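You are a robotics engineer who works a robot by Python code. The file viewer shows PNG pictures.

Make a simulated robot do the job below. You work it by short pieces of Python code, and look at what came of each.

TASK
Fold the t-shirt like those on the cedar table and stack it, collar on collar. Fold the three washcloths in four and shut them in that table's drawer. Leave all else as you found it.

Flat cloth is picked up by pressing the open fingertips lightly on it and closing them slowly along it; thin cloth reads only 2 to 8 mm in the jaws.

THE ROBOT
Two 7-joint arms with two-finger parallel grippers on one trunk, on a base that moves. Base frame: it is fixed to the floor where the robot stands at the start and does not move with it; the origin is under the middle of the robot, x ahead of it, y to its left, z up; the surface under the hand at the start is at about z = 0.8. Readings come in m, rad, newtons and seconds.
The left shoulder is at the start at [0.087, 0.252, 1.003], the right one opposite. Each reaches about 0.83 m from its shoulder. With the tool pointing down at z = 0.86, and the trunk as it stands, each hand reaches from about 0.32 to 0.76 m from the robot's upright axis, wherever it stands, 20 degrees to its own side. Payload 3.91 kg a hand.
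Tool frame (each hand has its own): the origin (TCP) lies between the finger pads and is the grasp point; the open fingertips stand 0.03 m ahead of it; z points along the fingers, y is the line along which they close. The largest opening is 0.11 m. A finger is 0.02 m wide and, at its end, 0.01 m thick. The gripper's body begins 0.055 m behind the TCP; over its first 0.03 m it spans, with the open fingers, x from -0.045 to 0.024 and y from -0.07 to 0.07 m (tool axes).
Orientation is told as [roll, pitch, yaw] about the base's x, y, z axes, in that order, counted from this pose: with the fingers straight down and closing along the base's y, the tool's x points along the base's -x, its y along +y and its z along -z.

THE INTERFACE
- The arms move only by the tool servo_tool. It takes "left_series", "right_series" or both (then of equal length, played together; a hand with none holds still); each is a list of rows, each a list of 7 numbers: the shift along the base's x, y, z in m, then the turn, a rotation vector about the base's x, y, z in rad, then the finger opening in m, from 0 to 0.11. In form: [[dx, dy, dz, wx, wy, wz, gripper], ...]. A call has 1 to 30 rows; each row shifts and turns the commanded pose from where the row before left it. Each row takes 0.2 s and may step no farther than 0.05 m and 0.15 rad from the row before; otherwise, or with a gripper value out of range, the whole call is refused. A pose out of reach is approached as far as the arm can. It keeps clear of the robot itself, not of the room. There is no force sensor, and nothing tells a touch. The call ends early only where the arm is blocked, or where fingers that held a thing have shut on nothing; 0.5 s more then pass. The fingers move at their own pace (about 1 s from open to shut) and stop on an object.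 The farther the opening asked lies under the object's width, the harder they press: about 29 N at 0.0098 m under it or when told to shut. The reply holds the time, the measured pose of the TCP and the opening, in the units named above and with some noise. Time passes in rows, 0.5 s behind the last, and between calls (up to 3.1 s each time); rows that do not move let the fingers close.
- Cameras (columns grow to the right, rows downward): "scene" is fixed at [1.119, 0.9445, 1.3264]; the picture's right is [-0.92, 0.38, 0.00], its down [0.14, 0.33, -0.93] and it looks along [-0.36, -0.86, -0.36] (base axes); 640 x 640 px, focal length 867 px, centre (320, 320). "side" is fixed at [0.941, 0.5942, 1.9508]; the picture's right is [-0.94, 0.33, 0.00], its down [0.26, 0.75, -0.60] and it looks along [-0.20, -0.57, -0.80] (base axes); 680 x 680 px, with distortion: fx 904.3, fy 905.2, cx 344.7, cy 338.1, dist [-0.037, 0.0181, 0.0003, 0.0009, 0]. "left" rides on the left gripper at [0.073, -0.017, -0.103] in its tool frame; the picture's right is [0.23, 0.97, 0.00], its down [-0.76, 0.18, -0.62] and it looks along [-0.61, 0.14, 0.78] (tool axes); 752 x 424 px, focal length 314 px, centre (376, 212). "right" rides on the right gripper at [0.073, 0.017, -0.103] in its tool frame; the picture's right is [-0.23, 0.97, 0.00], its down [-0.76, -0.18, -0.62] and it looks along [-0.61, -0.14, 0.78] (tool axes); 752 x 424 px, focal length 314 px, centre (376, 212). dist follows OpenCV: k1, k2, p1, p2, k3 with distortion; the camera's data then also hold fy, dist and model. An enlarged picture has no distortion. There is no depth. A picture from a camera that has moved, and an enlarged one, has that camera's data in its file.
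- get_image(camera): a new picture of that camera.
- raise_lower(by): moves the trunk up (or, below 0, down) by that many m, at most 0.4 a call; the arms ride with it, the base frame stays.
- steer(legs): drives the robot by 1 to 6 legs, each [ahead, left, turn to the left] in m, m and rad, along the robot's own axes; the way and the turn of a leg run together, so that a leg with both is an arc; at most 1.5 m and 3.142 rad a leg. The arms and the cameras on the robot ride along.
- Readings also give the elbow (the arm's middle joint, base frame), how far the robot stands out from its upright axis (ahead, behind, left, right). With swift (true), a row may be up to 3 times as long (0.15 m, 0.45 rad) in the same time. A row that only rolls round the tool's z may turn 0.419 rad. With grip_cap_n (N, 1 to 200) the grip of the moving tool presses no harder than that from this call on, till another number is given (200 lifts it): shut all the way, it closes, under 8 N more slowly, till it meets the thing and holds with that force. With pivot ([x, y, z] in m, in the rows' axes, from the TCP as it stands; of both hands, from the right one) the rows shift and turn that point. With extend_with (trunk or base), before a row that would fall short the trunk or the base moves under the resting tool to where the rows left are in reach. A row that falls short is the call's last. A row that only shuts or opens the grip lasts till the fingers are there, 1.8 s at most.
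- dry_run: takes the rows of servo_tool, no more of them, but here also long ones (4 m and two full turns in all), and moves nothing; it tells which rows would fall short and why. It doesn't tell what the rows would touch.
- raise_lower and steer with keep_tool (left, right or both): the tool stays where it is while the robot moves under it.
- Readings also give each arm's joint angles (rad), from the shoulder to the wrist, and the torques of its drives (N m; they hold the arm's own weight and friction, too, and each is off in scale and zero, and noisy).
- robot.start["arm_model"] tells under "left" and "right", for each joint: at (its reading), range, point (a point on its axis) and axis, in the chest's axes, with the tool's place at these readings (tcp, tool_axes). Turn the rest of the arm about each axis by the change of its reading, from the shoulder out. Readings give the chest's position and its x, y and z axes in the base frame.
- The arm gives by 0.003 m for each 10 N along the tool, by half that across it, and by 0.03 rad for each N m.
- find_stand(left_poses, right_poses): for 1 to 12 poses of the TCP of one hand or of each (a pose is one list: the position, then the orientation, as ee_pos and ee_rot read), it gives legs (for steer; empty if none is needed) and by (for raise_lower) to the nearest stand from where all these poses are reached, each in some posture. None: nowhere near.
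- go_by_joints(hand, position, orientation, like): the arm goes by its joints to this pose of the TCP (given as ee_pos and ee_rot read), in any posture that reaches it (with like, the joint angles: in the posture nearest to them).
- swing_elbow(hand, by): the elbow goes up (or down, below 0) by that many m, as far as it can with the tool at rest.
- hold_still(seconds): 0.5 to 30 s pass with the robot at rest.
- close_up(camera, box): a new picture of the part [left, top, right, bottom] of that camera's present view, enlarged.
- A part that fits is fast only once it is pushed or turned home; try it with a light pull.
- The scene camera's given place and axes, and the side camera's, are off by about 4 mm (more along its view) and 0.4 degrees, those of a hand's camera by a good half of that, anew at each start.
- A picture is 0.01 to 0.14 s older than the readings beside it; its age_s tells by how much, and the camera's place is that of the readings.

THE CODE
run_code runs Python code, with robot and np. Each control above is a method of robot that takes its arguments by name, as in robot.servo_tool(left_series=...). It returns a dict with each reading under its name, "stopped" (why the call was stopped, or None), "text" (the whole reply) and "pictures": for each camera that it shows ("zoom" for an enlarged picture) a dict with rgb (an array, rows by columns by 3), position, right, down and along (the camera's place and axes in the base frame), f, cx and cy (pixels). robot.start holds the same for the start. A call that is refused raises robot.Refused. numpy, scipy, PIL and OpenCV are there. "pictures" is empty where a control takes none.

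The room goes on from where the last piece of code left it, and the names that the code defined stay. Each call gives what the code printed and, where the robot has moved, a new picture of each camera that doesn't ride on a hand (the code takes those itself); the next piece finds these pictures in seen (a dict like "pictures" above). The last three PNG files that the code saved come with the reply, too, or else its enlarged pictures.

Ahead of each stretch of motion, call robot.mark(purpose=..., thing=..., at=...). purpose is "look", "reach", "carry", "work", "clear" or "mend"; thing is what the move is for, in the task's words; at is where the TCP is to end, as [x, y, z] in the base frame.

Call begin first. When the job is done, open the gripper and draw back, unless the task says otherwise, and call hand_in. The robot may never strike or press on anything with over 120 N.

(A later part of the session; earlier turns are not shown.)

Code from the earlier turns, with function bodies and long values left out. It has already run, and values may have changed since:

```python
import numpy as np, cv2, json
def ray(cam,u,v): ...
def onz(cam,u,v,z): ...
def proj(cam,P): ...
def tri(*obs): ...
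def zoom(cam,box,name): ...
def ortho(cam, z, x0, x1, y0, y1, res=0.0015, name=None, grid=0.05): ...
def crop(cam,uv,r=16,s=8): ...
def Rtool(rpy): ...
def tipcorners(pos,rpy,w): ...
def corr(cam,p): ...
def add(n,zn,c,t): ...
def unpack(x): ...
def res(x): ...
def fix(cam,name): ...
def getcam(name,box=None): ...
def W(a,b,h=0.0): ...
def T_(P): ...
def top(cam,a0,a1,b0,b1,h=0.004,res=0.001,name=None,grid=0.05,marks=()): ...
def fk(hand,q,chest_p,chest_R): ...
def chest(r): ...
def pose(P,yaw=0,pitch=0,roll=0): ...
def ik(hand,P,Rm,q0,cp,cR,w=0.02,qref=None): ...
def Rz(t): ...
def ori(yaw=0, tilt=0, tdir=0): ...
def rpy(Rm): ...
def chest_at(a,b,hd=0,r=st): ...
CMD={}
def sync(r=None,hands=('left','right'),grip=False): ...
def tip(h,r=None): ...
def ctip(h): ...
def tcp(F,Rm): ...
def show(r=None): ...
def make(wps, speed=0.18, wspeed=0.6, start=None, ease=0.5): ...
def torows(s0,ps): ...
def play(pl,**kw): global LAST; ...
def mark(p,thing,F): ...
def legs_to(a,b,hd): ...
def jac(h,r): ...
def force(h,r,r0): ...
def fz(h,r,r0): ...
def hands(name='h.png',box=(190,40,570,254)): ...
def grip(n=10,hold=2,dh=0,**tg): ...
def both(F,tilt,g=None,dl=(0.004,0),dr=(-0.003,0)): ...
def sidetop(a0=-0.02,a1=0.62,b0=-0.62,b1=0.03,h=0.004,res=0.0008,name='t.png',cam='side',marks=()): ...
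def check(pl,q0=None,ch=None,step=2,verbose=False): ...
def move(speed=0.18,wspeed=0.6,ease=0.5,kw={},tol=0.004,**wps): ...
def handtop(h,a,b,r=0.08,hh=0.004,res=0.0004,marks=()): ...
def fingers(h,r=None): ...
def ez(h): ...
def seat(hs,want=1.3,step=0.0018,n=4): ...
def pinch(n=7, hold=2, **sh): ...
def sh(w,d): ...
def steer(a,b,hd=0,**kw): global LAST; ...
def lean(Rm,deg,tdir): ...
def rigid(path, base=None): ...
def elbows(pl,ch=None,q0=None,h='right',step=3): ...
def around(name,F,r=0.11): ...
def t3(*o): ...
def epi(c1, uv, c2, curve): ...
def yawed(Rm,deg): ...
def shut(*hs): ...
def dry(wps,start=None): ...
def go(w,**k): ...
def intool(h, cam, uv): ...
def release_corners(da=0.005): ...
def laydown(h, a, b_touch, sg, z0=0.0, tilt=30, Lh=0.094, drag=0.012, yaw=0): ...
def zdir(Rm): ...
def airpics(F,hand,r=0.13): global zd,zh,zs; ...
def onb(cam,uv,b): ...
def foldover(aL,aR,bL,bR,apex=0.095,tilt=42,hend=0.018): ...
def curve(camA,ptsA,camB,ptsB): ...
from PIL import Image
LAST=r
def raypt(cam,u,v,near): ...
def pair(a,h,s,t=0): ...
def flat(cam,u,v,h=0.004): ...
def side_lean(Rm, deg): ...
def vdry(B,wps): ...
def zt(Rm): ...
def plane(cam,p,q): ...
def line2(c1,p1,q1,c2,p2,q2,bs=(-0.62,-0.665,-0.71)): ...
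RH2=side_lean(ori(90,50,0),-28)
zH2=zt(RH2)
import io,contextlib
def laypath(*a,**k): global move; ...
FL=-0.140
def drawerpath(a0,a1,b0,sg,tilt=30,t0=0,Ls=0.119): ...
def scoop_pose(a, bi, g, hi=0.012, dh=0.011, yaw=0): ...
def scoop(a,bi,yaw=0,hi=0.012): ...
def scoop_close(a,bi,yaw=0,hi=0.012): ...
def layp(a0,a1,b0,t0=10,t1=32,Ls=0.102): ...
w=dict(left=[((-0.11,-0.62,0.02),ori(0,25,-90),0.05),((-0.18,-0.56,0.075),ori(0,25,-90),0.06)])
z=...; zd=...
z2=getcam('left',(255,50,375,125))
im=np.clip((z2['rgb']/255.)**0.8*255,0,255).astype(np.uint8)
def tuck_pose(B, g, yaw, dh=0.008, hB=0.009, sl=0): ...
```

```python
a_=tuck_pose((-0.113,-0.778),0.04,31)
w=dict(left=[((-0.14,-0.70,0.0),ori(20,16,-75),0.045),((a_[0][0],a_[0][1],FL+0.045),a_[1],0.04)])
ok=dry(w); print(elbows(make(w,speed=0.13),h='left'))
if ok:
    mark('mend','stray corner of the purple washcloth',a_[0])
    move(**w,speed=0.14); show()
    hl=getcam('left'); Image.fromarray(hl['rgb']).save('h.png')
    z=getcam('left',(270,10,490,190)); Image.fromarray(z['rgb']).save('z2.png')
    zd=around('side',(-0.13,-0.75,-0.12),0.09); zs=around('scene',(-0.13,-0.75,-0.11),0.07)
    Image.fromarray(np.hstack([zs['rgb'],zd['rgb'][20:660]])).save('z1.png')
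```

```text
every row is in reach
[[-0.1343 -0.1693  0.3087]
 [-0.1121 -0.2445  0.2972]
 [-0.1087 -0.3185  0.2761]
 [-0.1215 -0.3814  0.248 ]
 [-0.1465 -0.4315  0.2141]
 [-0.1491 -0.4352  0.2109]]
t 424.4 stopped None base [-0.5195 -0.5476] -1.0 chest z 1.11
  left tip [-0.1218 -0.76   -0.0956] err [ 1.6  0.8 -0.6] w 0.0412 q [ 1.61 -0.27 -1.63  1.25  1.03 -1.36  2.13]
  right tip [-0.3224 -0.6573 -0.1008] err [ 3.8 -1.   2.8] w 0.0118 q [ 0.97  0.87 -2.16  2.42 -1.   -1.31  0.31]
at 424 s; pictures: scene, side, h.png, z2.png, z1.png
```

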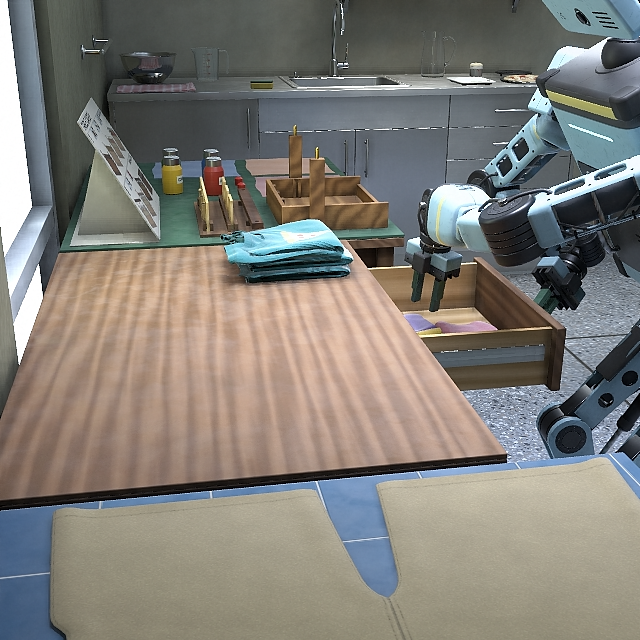

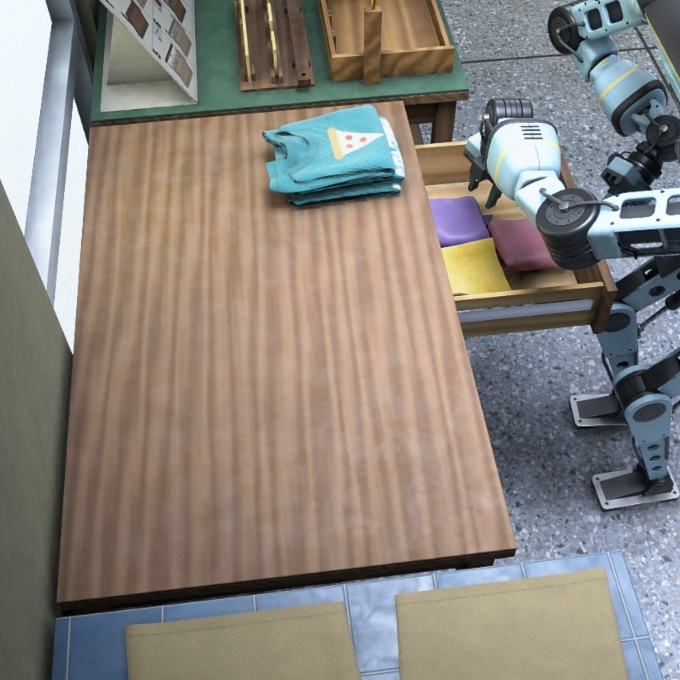

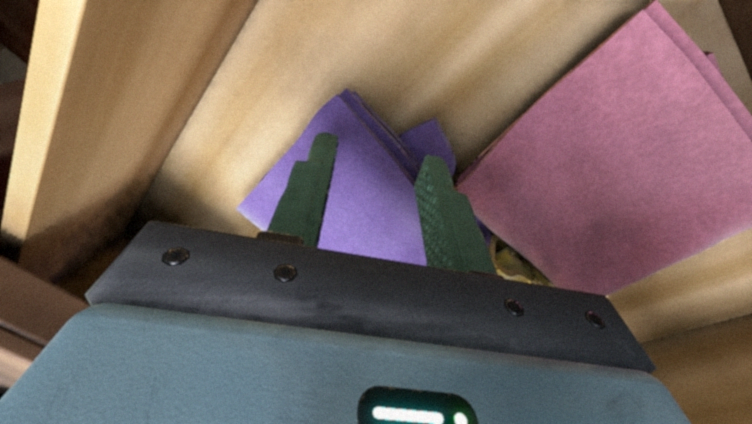

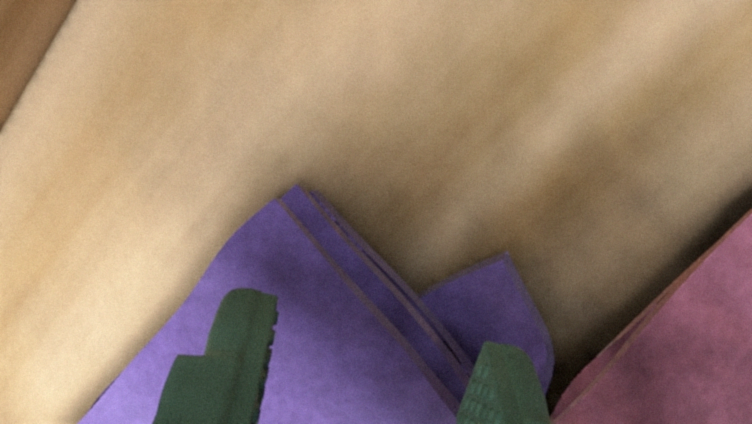

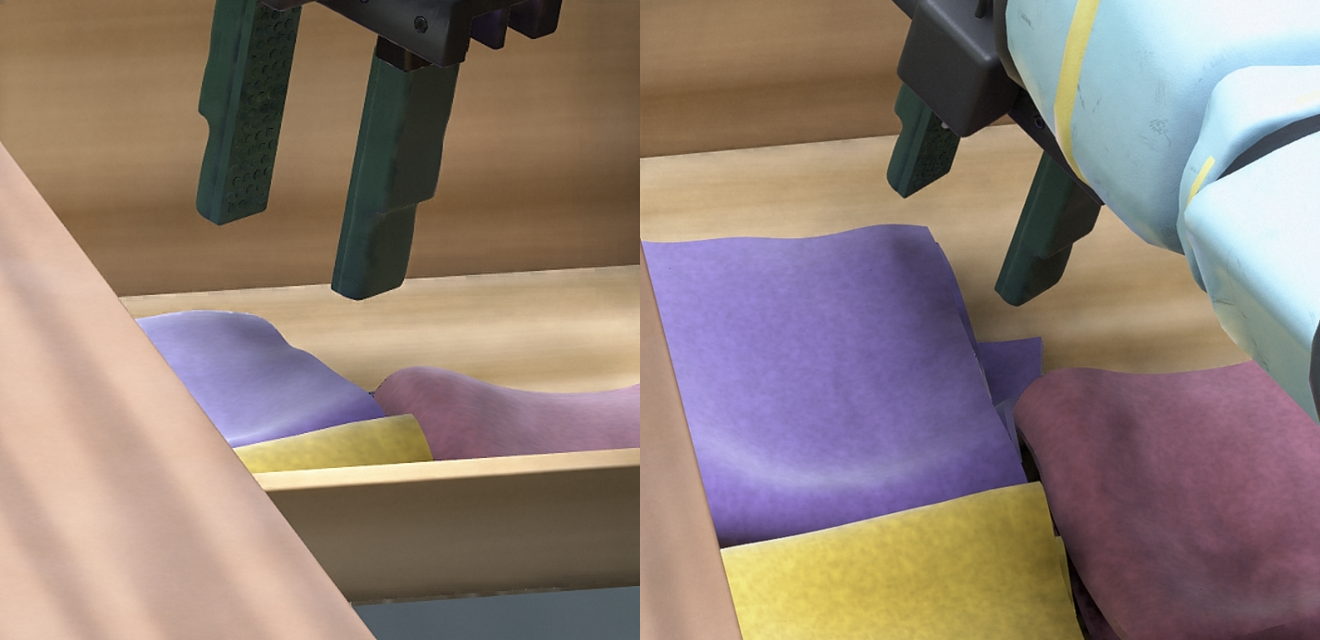

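```python
pts=dict(tab=(506,253,0.003),tab_in=(422,297,0.003),tab_side=(553,365,0.003),top=(278,199,0.018),c2=(300,186,0.010),edge=(470,385,0.010),edge_top=(455,405,0.018))
P={k:flat(z,u,v,FL+h) for k,(u,v,h) in pts.items()}
for k,v in P.items(): print(k,v)
t3((z,506,253),(zd,402,357))
t3((z,278,199),(zd,286,246))
import matplotlib
```

```text
tab [-0.1468 -0.7467 -0.137 ]
tab_in [-0.1246 -0.752  -0.137 ]
tab_side [-0.1372 -0.7163 -0.137 ]
top [-0.1218 -0.7926 -0.122 ]
c2 [-0.1244 -0.7909 -0.13  ]
edge [-0.1202 -0.7283 -0.13  ]
edge_top [-0.1169 -0.7295 -0.122 ]
[-0.1506 -0.7479 -0.1292] [0.0022, 0.0022]
[-0.1232 -0.7922 -0.1201] [0.0007, 0.0007]
Traceback (most recent call last):
  File "code171", line 6, in <module>
    import matplotlib
ModuleNotFoundError: No module named 'matplotlib'
at 424 s; pictures: none, as the robot has not moved
```

```python
Bp=(-0.1146-0.0014,-0.780-0.0007)
a_=tuck_pose(Bp,0.038,29,dh=0.0065,hB=0.009)
print(dry(dict(left=[a_,tuck_pose(Bp,0.016,29,dh=0.0065,hB=0.009)])))
move(left=[a_],speed=0.05,tol=0.01); show(); print(ez('left'))
z=getcam('left',(270,40,490,220)); Image.fromarray(z['rgb']).save('z2.png')
zd=around('side',(-0.13,-0.75,-0.13),0.07); Image.fromarray(zd['rgb']).save('z1.png')
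```

```text
left hand would fall short: row 1 (row 1: the arm would meet the robot's body; short by 0.006 m and 0.0 rad; another posture of the arm reaches the last pose; with extend_with the robot looks for a place from which the rows are in reach)
False
t 425.8 stopped None base [-0.5195 -0.5476] -1.0 chest z 1.11
  left tip [-0.1239 -0.7628 -0.1278] err [1.3 1.2 5.7] w 0.0382 q [ 1.56 -0.3  -1.66  1.15  1.01 -1.32  2.05]
  right tip [-0.3225 -0.6573 -0.1008] err [ 3.7 -1.   2.8] w 0.0118 q [ 0.97  0.87 -2.16  2.42 -1.   -1.31  0.31]
5.749254480623689
at 426 s; pictures: scene, side, z2.png, z1.png
```

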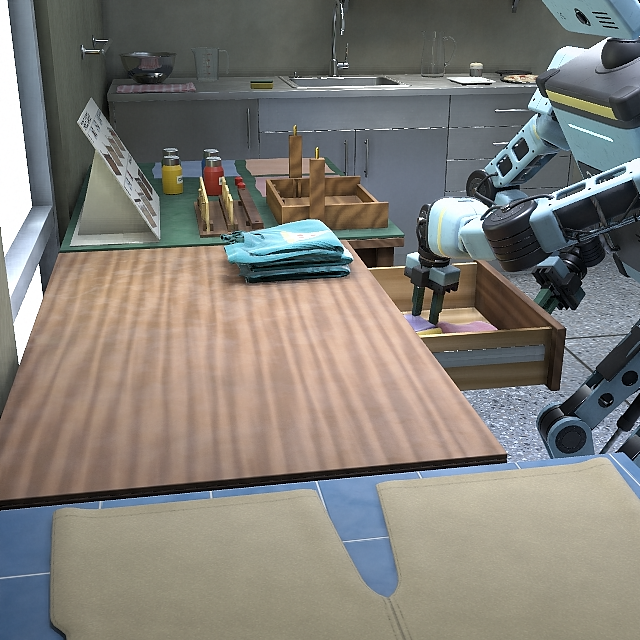

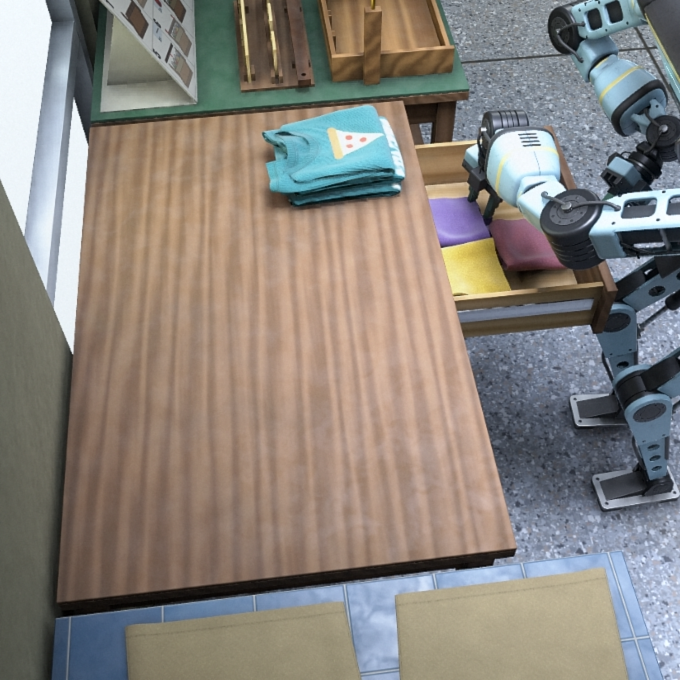

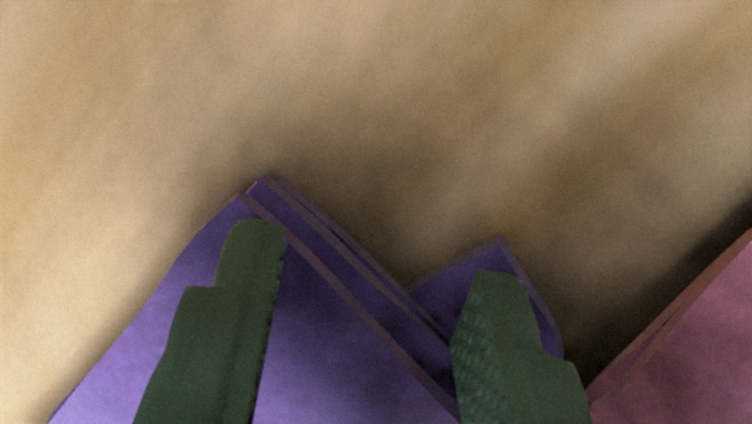

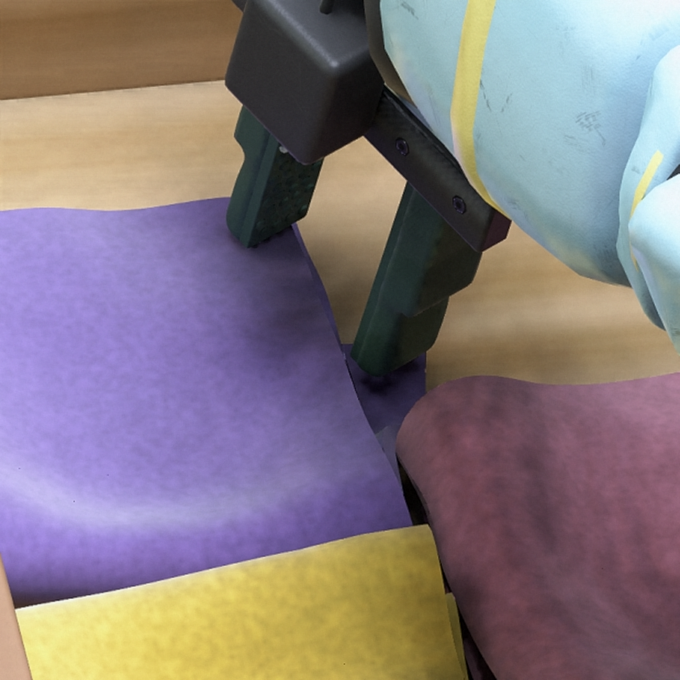

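```python
sync()
for dh,sl,yaw in [(0.0065,3,29),(0.0065,5,29),(0.008,0,29),(0.0075,2,29),(0.0075,3,27)]:
    ps=[tuck_pose(Bp,g,yaw,dh=dh,hB=0.008,sl=sl) for g in (0.038,0.028,0.016)]
    with contextlib.redirect_stdout(io.StringIO()) as f_:
        ok=dry(dict(left=ps))
    print(dh,sl,yaw,ok,f_.getvalue()[:120].strip())
```

```text
0.0065 3 29 True every row is in reach
0.0065 5 29 True every row is in reach
0.008 0 29 True every row is in reach
0.0075 2 29 True every row is in reach
0.0075 3 27 True every row is in reach
at 426 s; pictures: scene, side
```

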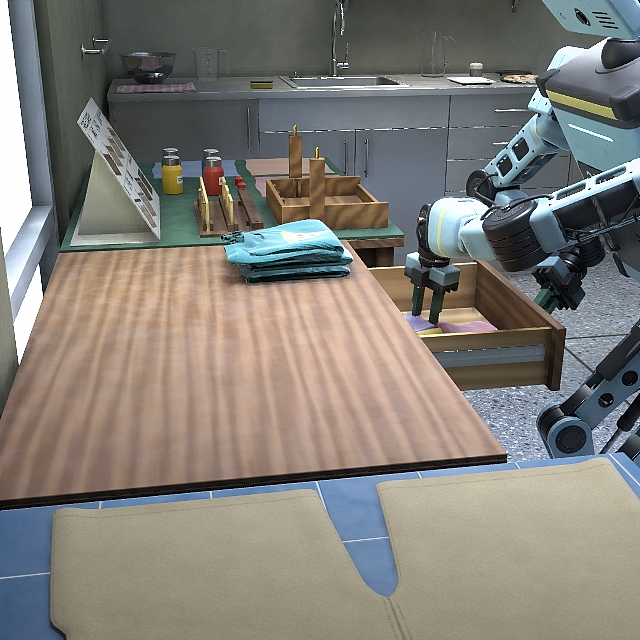

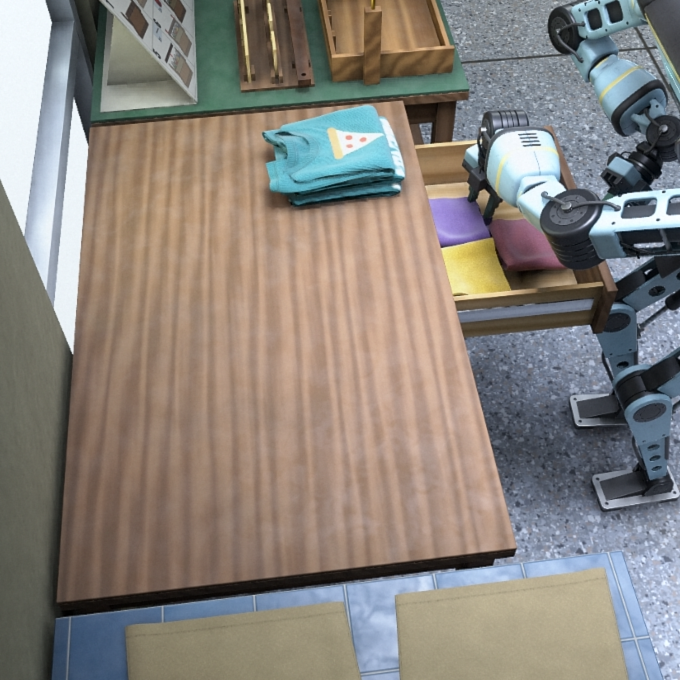

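```python
kw_=dict(dh=0.007,sl=3)
a_=tuck_pose(Bp,0.038,29,hB=0.009,**kw_)
move(left=[a_],speed=0.03,tol=0.01); show(); print(ez('left'))
z=getcam('left',(270,40,490,220)); Image.fromarray(z['rgb']).save('z2.png')
zd=around('side',(-0.13,-0.75,-0.13),0.07); Image.fromarray(zd['rgb']).save('z1.png')
```

```text
t 427.0 stopped None base [-0.5195 -0.5476] -1.0 chest z 1.1101
  left tip [-0.1245 -0.7648 -0.1337] err [ 0.4 -0.7  0. ] w 0.0382 q [ 1.54 -0.3  -1.64  1.12  1.04 -1.29  2.  ]
  right tip [-0.3225 -0.6572 -0.1008] err [0.  0.1 0. ] w 0.0118 q [ 0.97  0.87 -2.16  2.42 -1.   -1.31  0.31]
0.03223257201256935
at 427 s; pictures: scene, side, z2.png, z1.png
```

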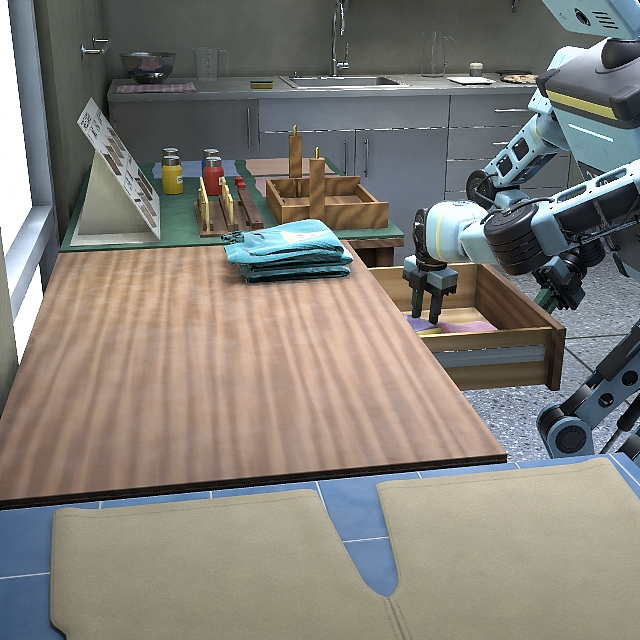

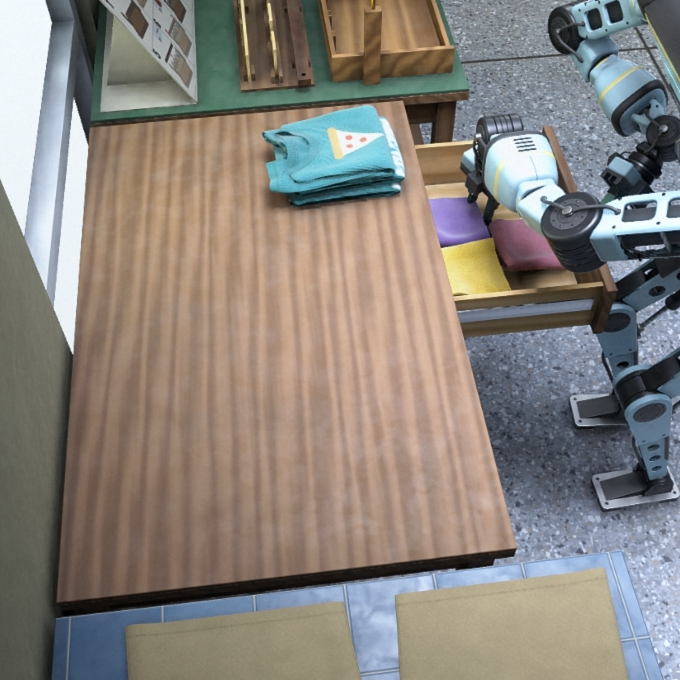

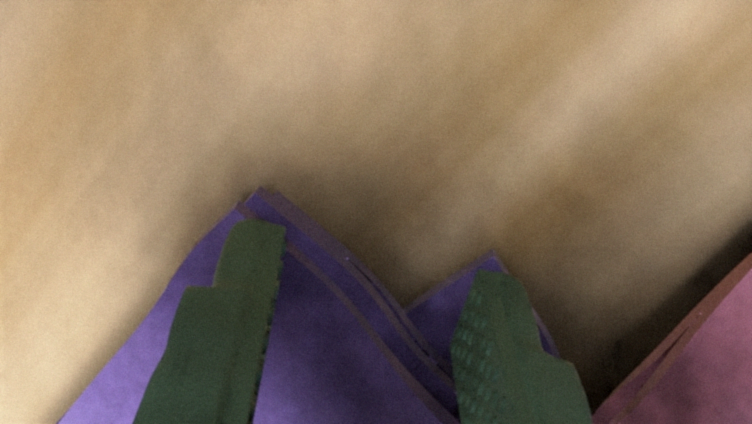

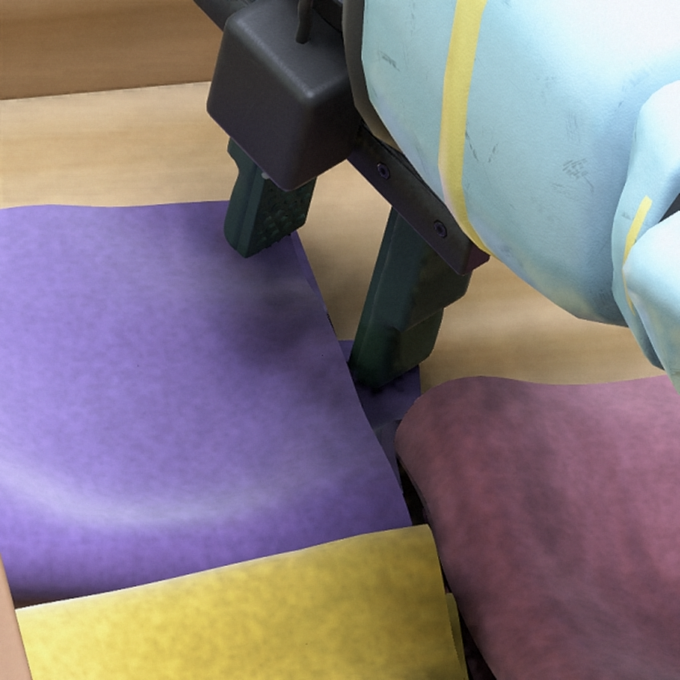

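```python
hB=0.0068
a_=tuck_pose(Bp,0.038,29,hB=hB,**kw_)
if dry(dict(left=[a_,tuck_pose(Bp,0.017,29,hB=hB,**kw_)])):
    play({'left':[(tcp(a_[0],a_[1]),a_[1],0.038)]}); print('press',ez('left'))
    if ez('left')>0.8:
        ps=[]
        for g in np.linspace(0.038,0.017,8)[1:]:
            F,Rm,_=tuck_pose(Bp,g,29,hB=hB,**kw_); ps.append((tcp(F,Rm),Rm,float(g)))
        play({'left':ps}); show()
    z=getcam('left',(270,40,490,220)); Image.fromarray(z['rgb']).save('z2.png')
    zd=around('side',(-0.11,-0.74,-0.13),0.09); Image.fromarray(zd['rgb']).save('z1.png')
```

```text
every row is in reach
press 0.8322325720127033
t 429.2 stopped None base [-0.5195 -0.5476] -1.0 chest z 1.1092
  left tip [-0.1204 -0.7734 -0.1347] err [-0.2  0.2  0.7] w 0.0173 q [ 1.54 -0.25 -1.65  1.19  0.99 -1.18  2.03]
  right tip [-0.3226 -0.6572 -0.1008] err [-0.1  0.1  0. ] w 0.0118 q [ 0.97  0.87 -2.16  2.42 -1.   -1.31  0.31]
at 429 s; pictures: scene, side, z2.png, z1.png
```

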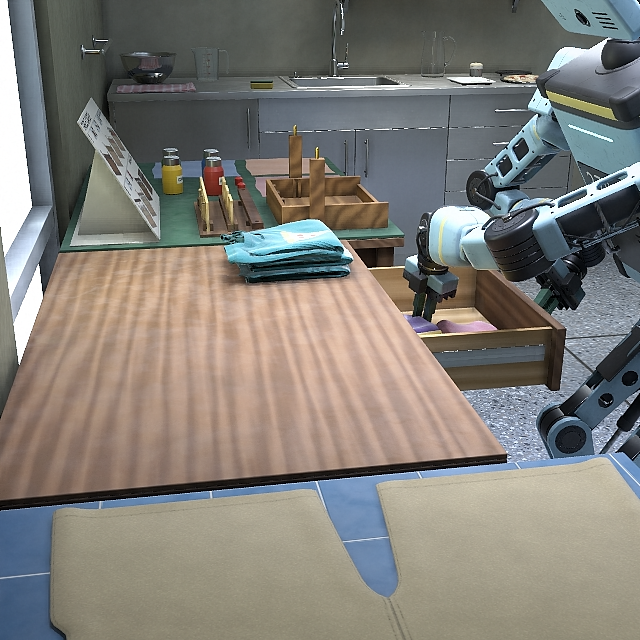

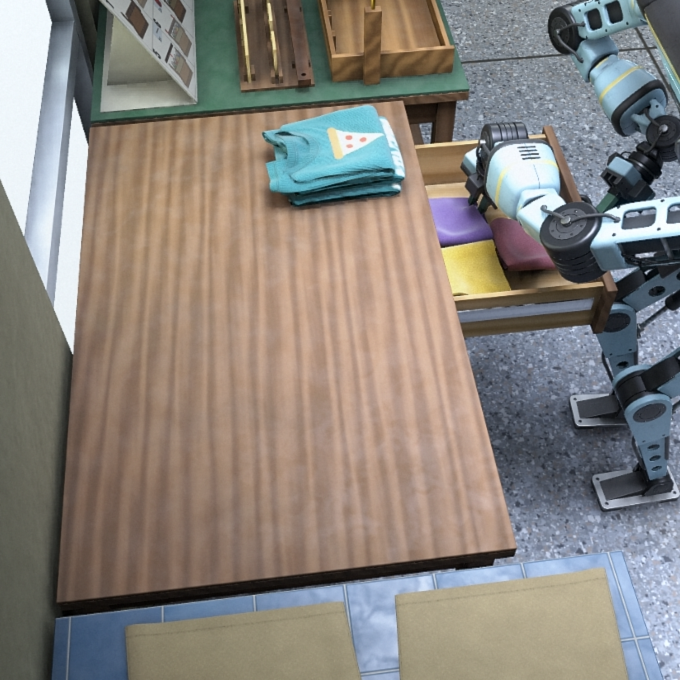

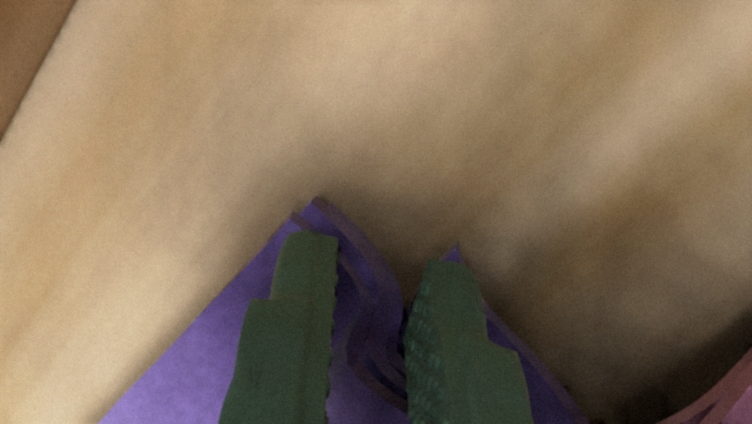

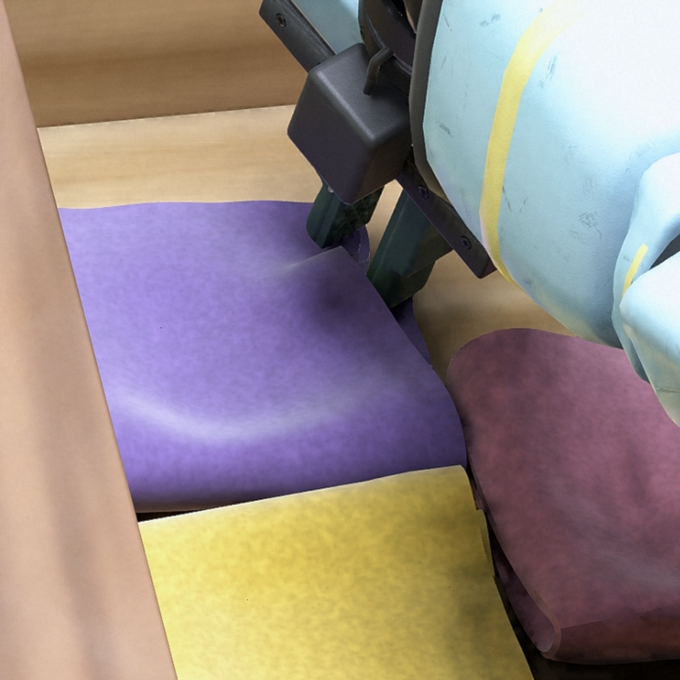

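```python
e=ctip('left')
w=dict(left=[(tuple(e+[-0.001,0.0,0.009]),None,0.018),(tuple(e+[-0.005,0.002,0.026]),None,0.028),(tuple(e+[-0.02,0.03,0.075]),None,0.05)])
if dry(w):
    mark('clear','purple washcloth',tuple(e+[-0.02,0.03,0.075]))
    move(**w,speed=0.06); show()
    hl=getcam('left'); Image.fromarray(hl['rgb']).save('h.png')
    z=getcam('left',(230,40,490,220)); im=np.clip((z['rgb']/255.)**0.75*255,0,255).astype(np.uint8); Image.fromarray(im).save('z2.png')
    zd=around('side',(-0.11,-0.72,-0.13),0.11); Image.fromarray(zd['rgb']).save('z1.png')
```

```text
every row is in reach
t 431.7 stopped None base [-0.5195 -0.5476] -1.0 chest z 1.1103
  left tip [-0.1403 -0.7437 -0.0605] err [-0.4 -0.1 -0.1] w 0.0492 q [ 1.63 -0.13 -1.59  1.53  1.01 -1.35  2.19]
  right tip [-0.3226 -0.6572 -0.1009] err [-0.1  0.1 -0.1] w 0.0118 q [ 0.97  0.87 -2.16  2.42 -1.   -1.31  0.31]
at 432 s; pictures: scene, side, h.png, z2.png, z1.png
```

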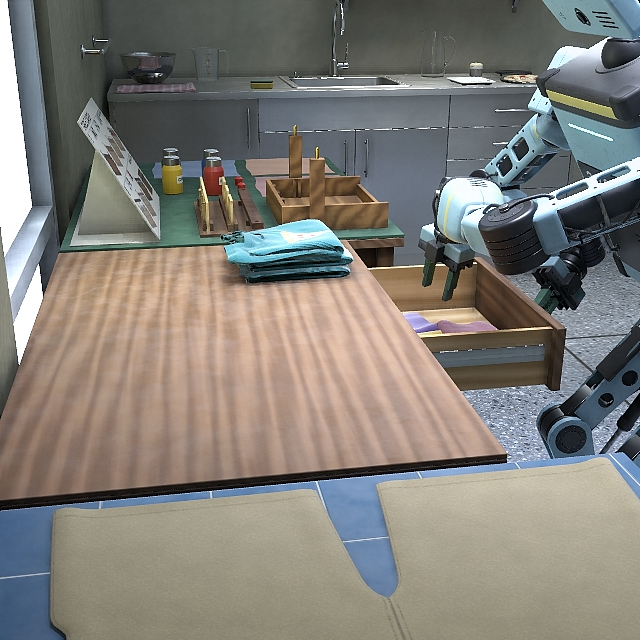

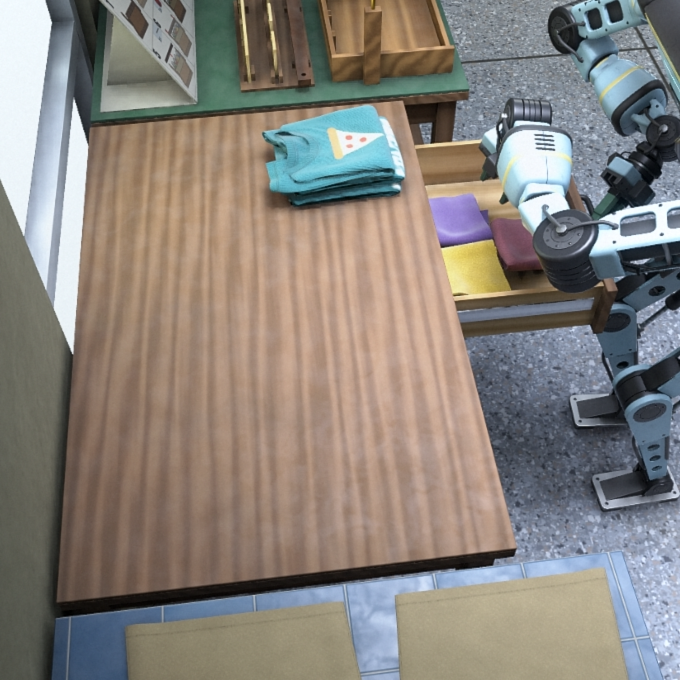

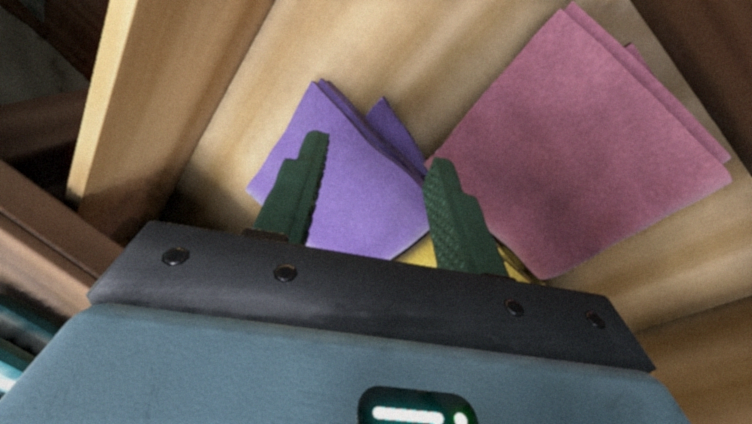

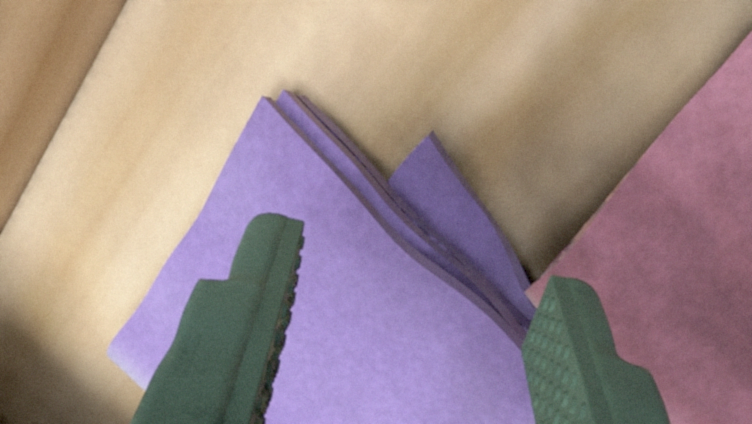

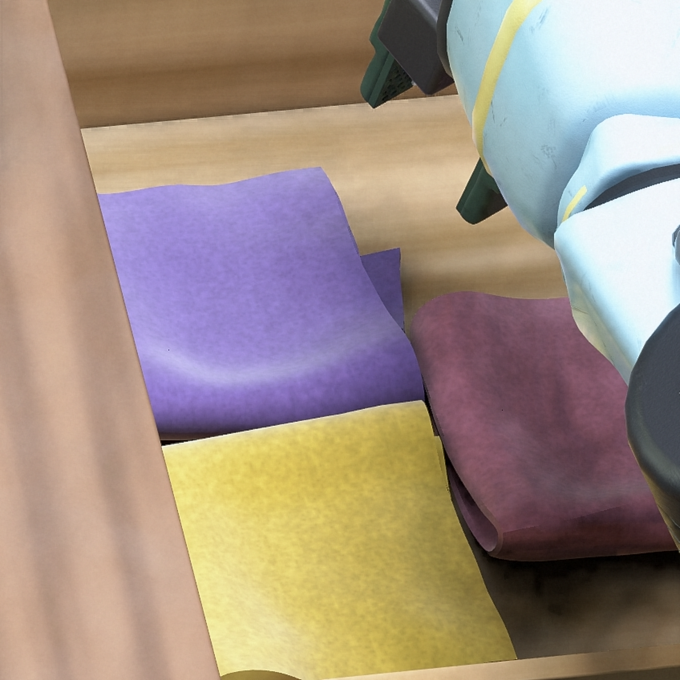

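```python
a1=flat(z,432,132,FL+0.003); a2=flat(z,263,98,FL+0.017); a3=flat(z,285,91,FL+0.009)
print(a1,a2,a3,np.linalg.norm(a1-a2),np.linalg.norm(a1-a3))
z3=getcam('left',(530,0,752,200)); im=np.clip((z3['rgb']/255.)**0.7*255,0,255).astype(np.uint8); Image.fromarray(im).save('z2.png')
print('pink',flat(hl,560,10,FL+0.025),flat(hl,573,2,FL+0.012),flat(hl,631,43,FL+0.003),flat(hl,731,180,FL+0.015),flat(hl,730,160,FL+0.01),flat(hl,540,280,FL+0.02),flat(hl,425,165,FL+0.025))
```

```text
[-0.1417 -0.7625 -0.137 ] [-0.119  -0.8012 -0.123 ] [-0.1216 -0.7993 -0.131 ] 0.046999787233561026 0.04235858826731603
pink [-0.2364 -0.7292 -0.115 ] [-0.2442 -0.7258 -0.128 ] [-0.2548 -0.688  -0.137 ] [-0.2534 -0.5933 -0.125 ] [-0.2588 -0.6015 -0.13  ] [-0.1365 -0.5894 -0.12  ] [-0.1369 -0.7137 -0.115 ]
at 432 s; pictures: z2.png
```

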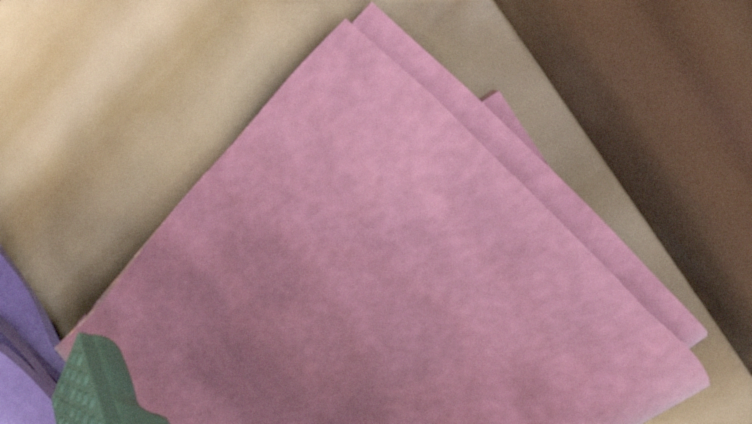

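```python
bar0=ctip('right')-0.017*zH2; print(bar0, T_(LAST['right_elbow']))
def pushw(sl_end,t_end=50):
    out=[]
    for x,f in [(-0.26,0.45),(-0.18,0.8),(-0.10,1.0),(-0.036,1.0)]:
        Rm=side_lean(ori(90,50+(t_end-50)*f,0),-28+(sl_end+28)*f)
        out.append((tuple(np.array([x,bar0[1],bar0[2]])+0.017*zt(Rm)),Rm,0.0))
    return out
for sl,t in [(-28,50),(-15,50),(0,50)]:
    w=dict(right=pushw(sl,t)); print(sl,t); dry(w); print(np.round(elbows(make(w,speed=0.09),step=4),3))
```

```text
[-0.334  -0.6653 -0.0912] [-0.3698 -1.0442  0.0841]
-28 50
right hand would fall short: row 4 (row 4: the arm would meet the other arm; short by 0.059 m and 0.0 rad; the last pose is in reach with the trunk moved by 0.1 m; with extend_with the robot looks for a place from which the rows are in reach)
[[-0.359 -1.041  0.085]
 [-0.323 -1.045  0.109]
 [-0.291 -1.045  0.134]
 [-0.265 -1.04   0.156]
 [-0.241 -1.029  0.172]
 [-0.232 -1.023  0.176]]
-15 50
right hand would fall short: row 3, 4 (row 3: the arm would meet the other arm; short by 0.019 m and 0.017 rad; the last pose is in reach with the trunk moved by 0.1 m; with extend_with the robot looks for a place from which the rows are in reach)
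[[-0.359 -1.041  0.084]
 [-0.322 -1.032  0.094]
 [-0.284 -1.022  0.111]
 [-0.253 -1.013  0.132]
 [-0.228 -1.003  0.153]
 [-0.217 -0.997  0.162]]
0 50
right hand would fall short: row 3, 4 (row 3: the arm would meet the other arm; short by 0.004 m and 0.0 rad; the last pose is in reach with the trunk moved by 0.05 m; with extend_with the robot looks for a place from which the rows are in reach)
[[-0.359 -1.04   0.083]
 [-0.322 -1.015  0.077]
 [-0.281 -0.991  0.083]
 [-0.244 -0.973  0.101]
 [-0.216 -0.962  0.125]
 [-0.203 -0.957  0.139]]
at 432 s; pictures: scene, side
```

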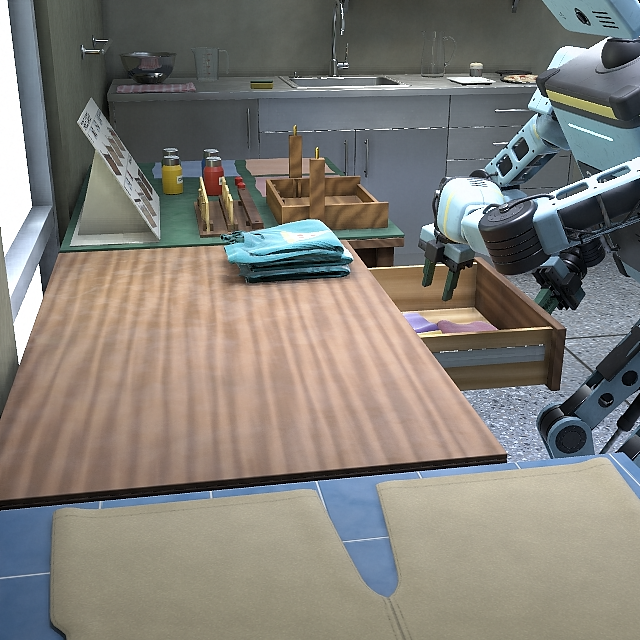

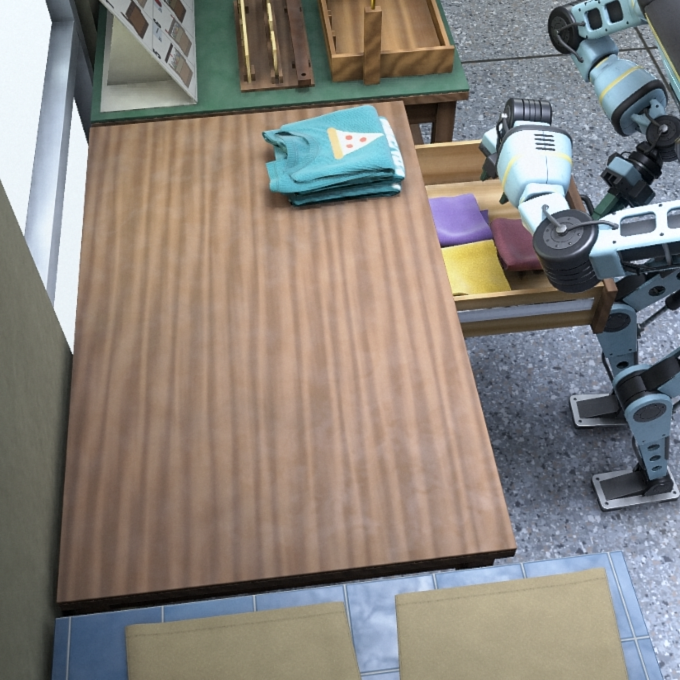

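```python
wl=dict(left=[((-0.14,-0.66,0.03),ori(18,14,-75),0.06),((-0.13,-0.33,0.15),ori(0),0.08)])
ok=dry(wl); print(np.round(elbows(make(wl,speed=0.2),h='left',step=4),3))
if ok:
    mark('clear','left hand out of the drawer',(-0.13,-0.33,0.15))
    move(**wl,speed=0.2); show()
    zdA=around('side',(-0.12,-0.67,-0.11),0.19); Image.fromarray(zdA['rgb']).save('z1.png')
    e=ctip('right')
    w=dict(right=[((-0.0245-0.03,e[1]+0.001,e[2]),RH2,0.0)])
    if dry(w):
        mark('work','push the drawer shut',(-0.0245,e[1],e[2]))
        r1=LAST
        move(**w,speed=0.09,tol=0.03); show(); print(T_(LAST['right_elbow']))
        hr=getcam('right'); Image.fromarray(hr['rgb']).save('h.png')
```

```text
every row is in reach
[[-0.144 -0.375  0.168]
 [-0.116 -0.29   0.229]
 [-0.129 -0.183  0.281]
 [-0.205 -0.065  0.308]
 [-0.229 -0.043  0.313]]
t 435.2 stopped None base [-0.5195 -0.5476] -1.0 chest z 1.1097
  left tip [-0.13   -0.3298  0.1496] err [ 0.2  0.1 -0.4] w 0.0783 q [ 2.04  0.98 -1.26  2.29  1.73 -1.79  1.34]
  right tip [-0.3225 -0.657  -0.101 ] err [ 0.   0.2 -0.3] w 0.0118 q [ 0.97  0.87 -2.16  2.42 -1.   -1.3   0.31]
every row is in reach
t 439.1 stopped None base [-0.5195 -0.5476] -1.0 chest z 1.1105
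  left tip [-0.131  -0.3303  0.1501] err [-1.  -0.2  0.1] w 0.0783 q [ 2.04  0.97 -1.26  2.29  1.72 -1.79  1.35]
  right tip [-0.0638 -0.6561 -0.1034] err [-8.6  1.8 -2.2] w 0.0118 q [ 1.52  0.83 -1.9   2.1  -0.27 -0.77  0.33]
[-0.2553 -1.0343  0.1599]
at 439 s; pictures: scene, side, z1.png, h.png
```

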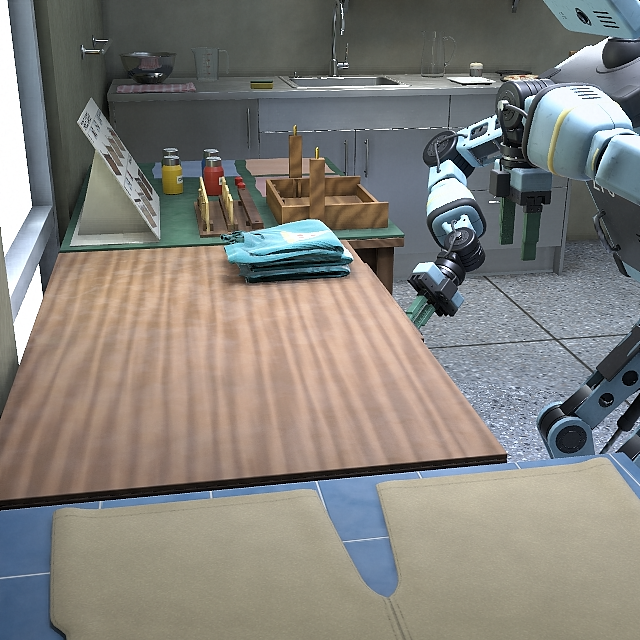

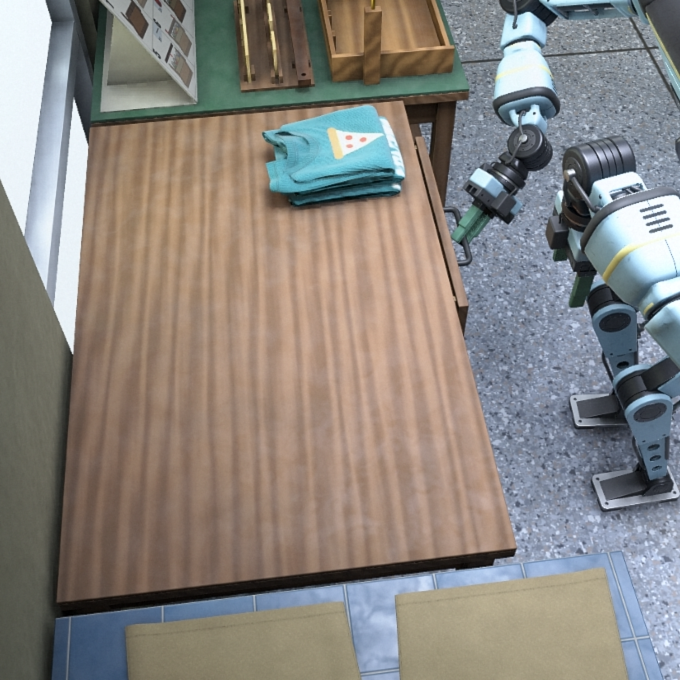

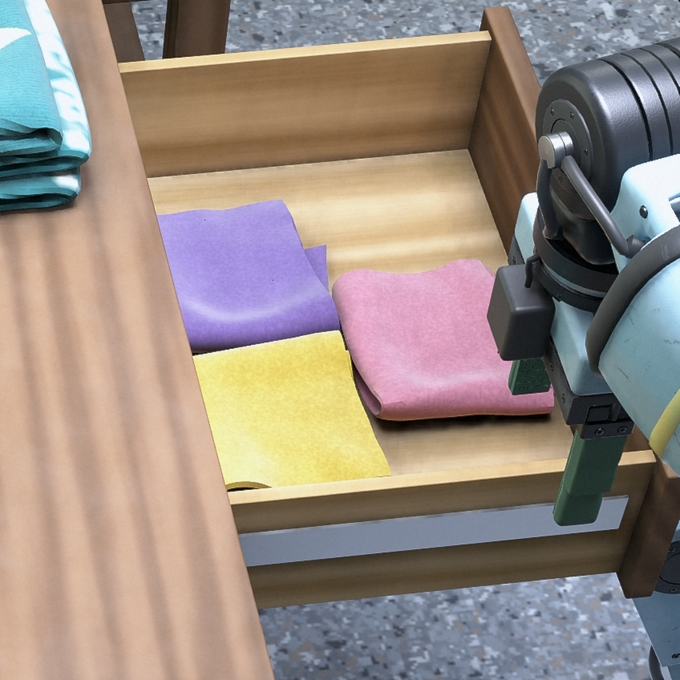

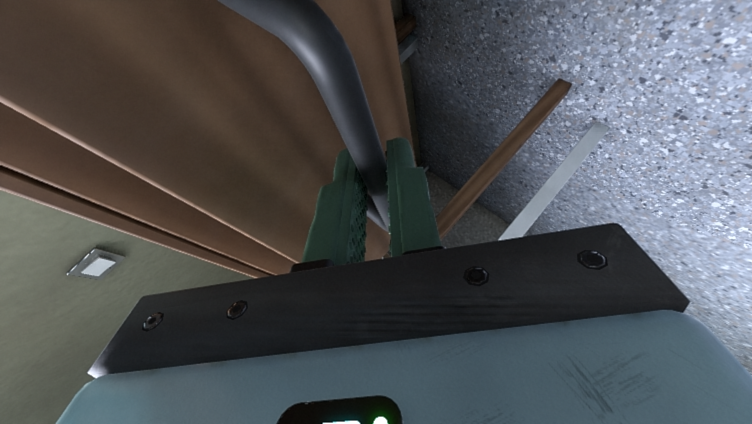

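```python
e=ctip('right')
w=dict(right=[((-0.008,e[1],e[2]),RH2,0.0)])
if dry(w):
    r1=LAST
    move(**w,speed=0.035,tol=0.03); show(); print(force('right',LAST,r1),T_(LAST['right_elbow']))
    hr=getcam('right'); Image.fromarray(hr['rgb']).save('h.png')
    zd=around('side',(-0.02,-0.62,-0.07),0.2); Image.fromarray(zd['rgb']).save('z1.png')
```

```text
every row is in reach
!! clock: 441.2
left_ee_pos: [0.3542, -0.1054, 0.9796]
left_ee_rot: [0.002, 0.0, -0.217]
left_width: 0.0783
left_joint angles: [2.037, 0.974, -1.264, 2.286, 1.724, -1.791, 1.347]
left_joint torques: [15.27, 0.17, 9.49, 0.02, 0.02, -0.03, 0.05]
left_elbow: [0.324, 0.1929, 1.0981]
right_ee_pos: [0.3681, -0.4561, 0.7126]
right_ee_rot: [-0.911, -0.317, 1.745]
right_width: 0.0118
right_joint angles: [1.585, 0.784, -1.899, 1.983, -0.19, -0.679, 0.325]
right_joint torques: [19.51, 1.35, 11.74, -2.72, -1.3, -1.32, 0.05]
right_elbow: [0.1009, -0.7589, 0.9681]
right joints allow a turn about the tool's z of: [4.887, -4.014]
trunk travel left (down, up): [-0.364, 0.15]
robot x, y, heading: [-0.0711, -0.2353, -0.239]
stands out: [0.52, 0.3, 0.58, 0.54]
chest position: [-0.0205, -0.2501, 1.1101]
chest axes: [[0.8447, -0.2047, -0.4946], [0.2358, 0.9718, 0.0004], [0.4806, -0.117, 0.8691]]
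Traceback (most recent call last):
  File "code180", line 5, in <module>
    move(**w,speed=0.035,tol=0.03); show(); print(force('right',LAST,r1),T_(LAST['right_elbow']))
    ~~~~^^^^^^^^^^^^^^^^^^^^^^^^^^
  File "code22", line 18, in move
    return play(pl,**kw)
  File "code12", line 68, in play
    print('!!',r['text'][:1500]);sync(hands=list(pl));raise RuntimeError('move fell short')
                                                      ^^^^^^^^^^^^^^^^^^^^^^^^^^^^^^^^^^^^^
RuntimeError: move fell short
at 441 s; pictures: scene, side
```

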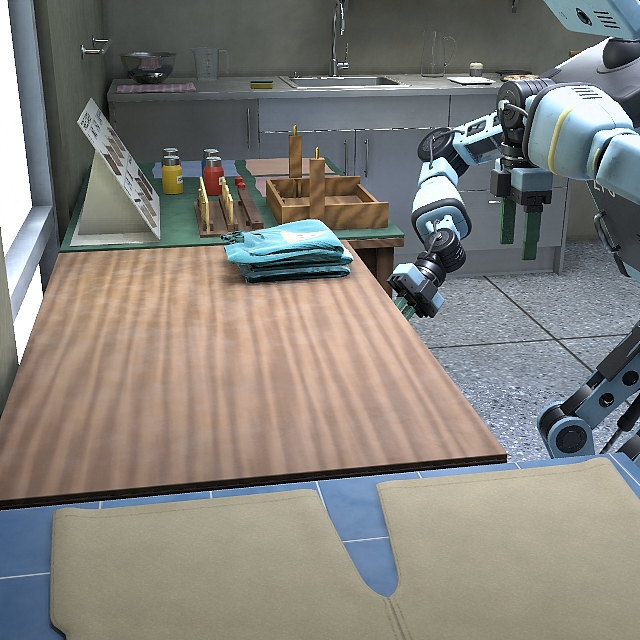

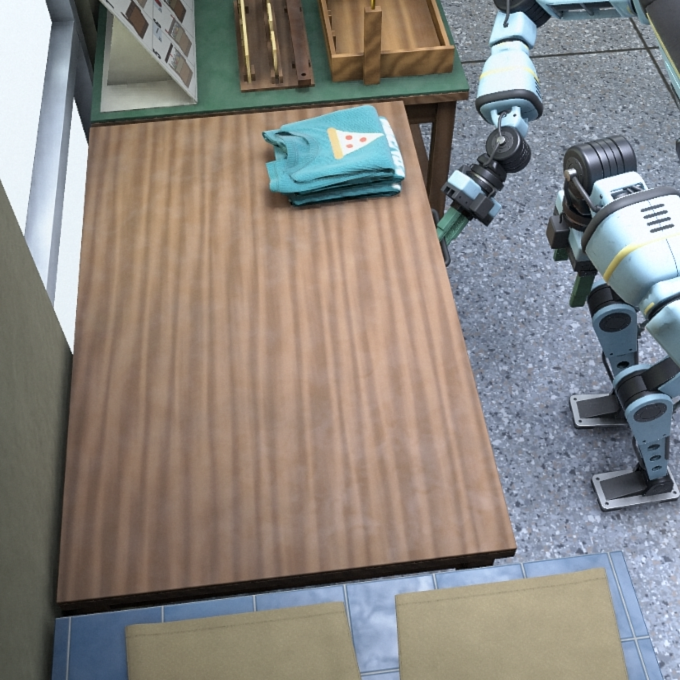

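```python
show(); print(LAST['stopped'], force('right',LAST,r1))
print(tip('right')-0.017*zt(CMD['right'][1]))
hr=getcam('right'); Image.fromarray(hr['rgb']).save('h.png')
zd=around('side',(-0.02,-0.665,-0.08),0.1)
S0=robot.start['pictures']['side']
a=getcam('side')['rgb'][195:280,415:475]; b=S0['rgb'][195:280,415:475]
Image.fromarray(np.hstack([a,b])).resize((960,680),Image.BICUBIC).save('z1.png')
```

```text
t 441.2 stopped None base [-0.5193 -0.5492] -1.2 chest z 1.1101
  left tip [-0.1319 -0.3306  0.1506] err [-2.  -0.3  0.6] w 0.0783 q [ 2.04  0.97 -1.26  2.29  1.72 -1.79  1.35]
  right tip [-0.0231 -0.6558 -0.1039] err [0. 0. 0.] w 0.0118 q [ 1.58  0.78 -1.9   1.98 -0.19 -0.68  0.32]
None [-16.1533  -1.1064   5.0045]
[-0.0342 -0.664  -0.094 ]
at 441 s; pictures: h.png, z1.png
```

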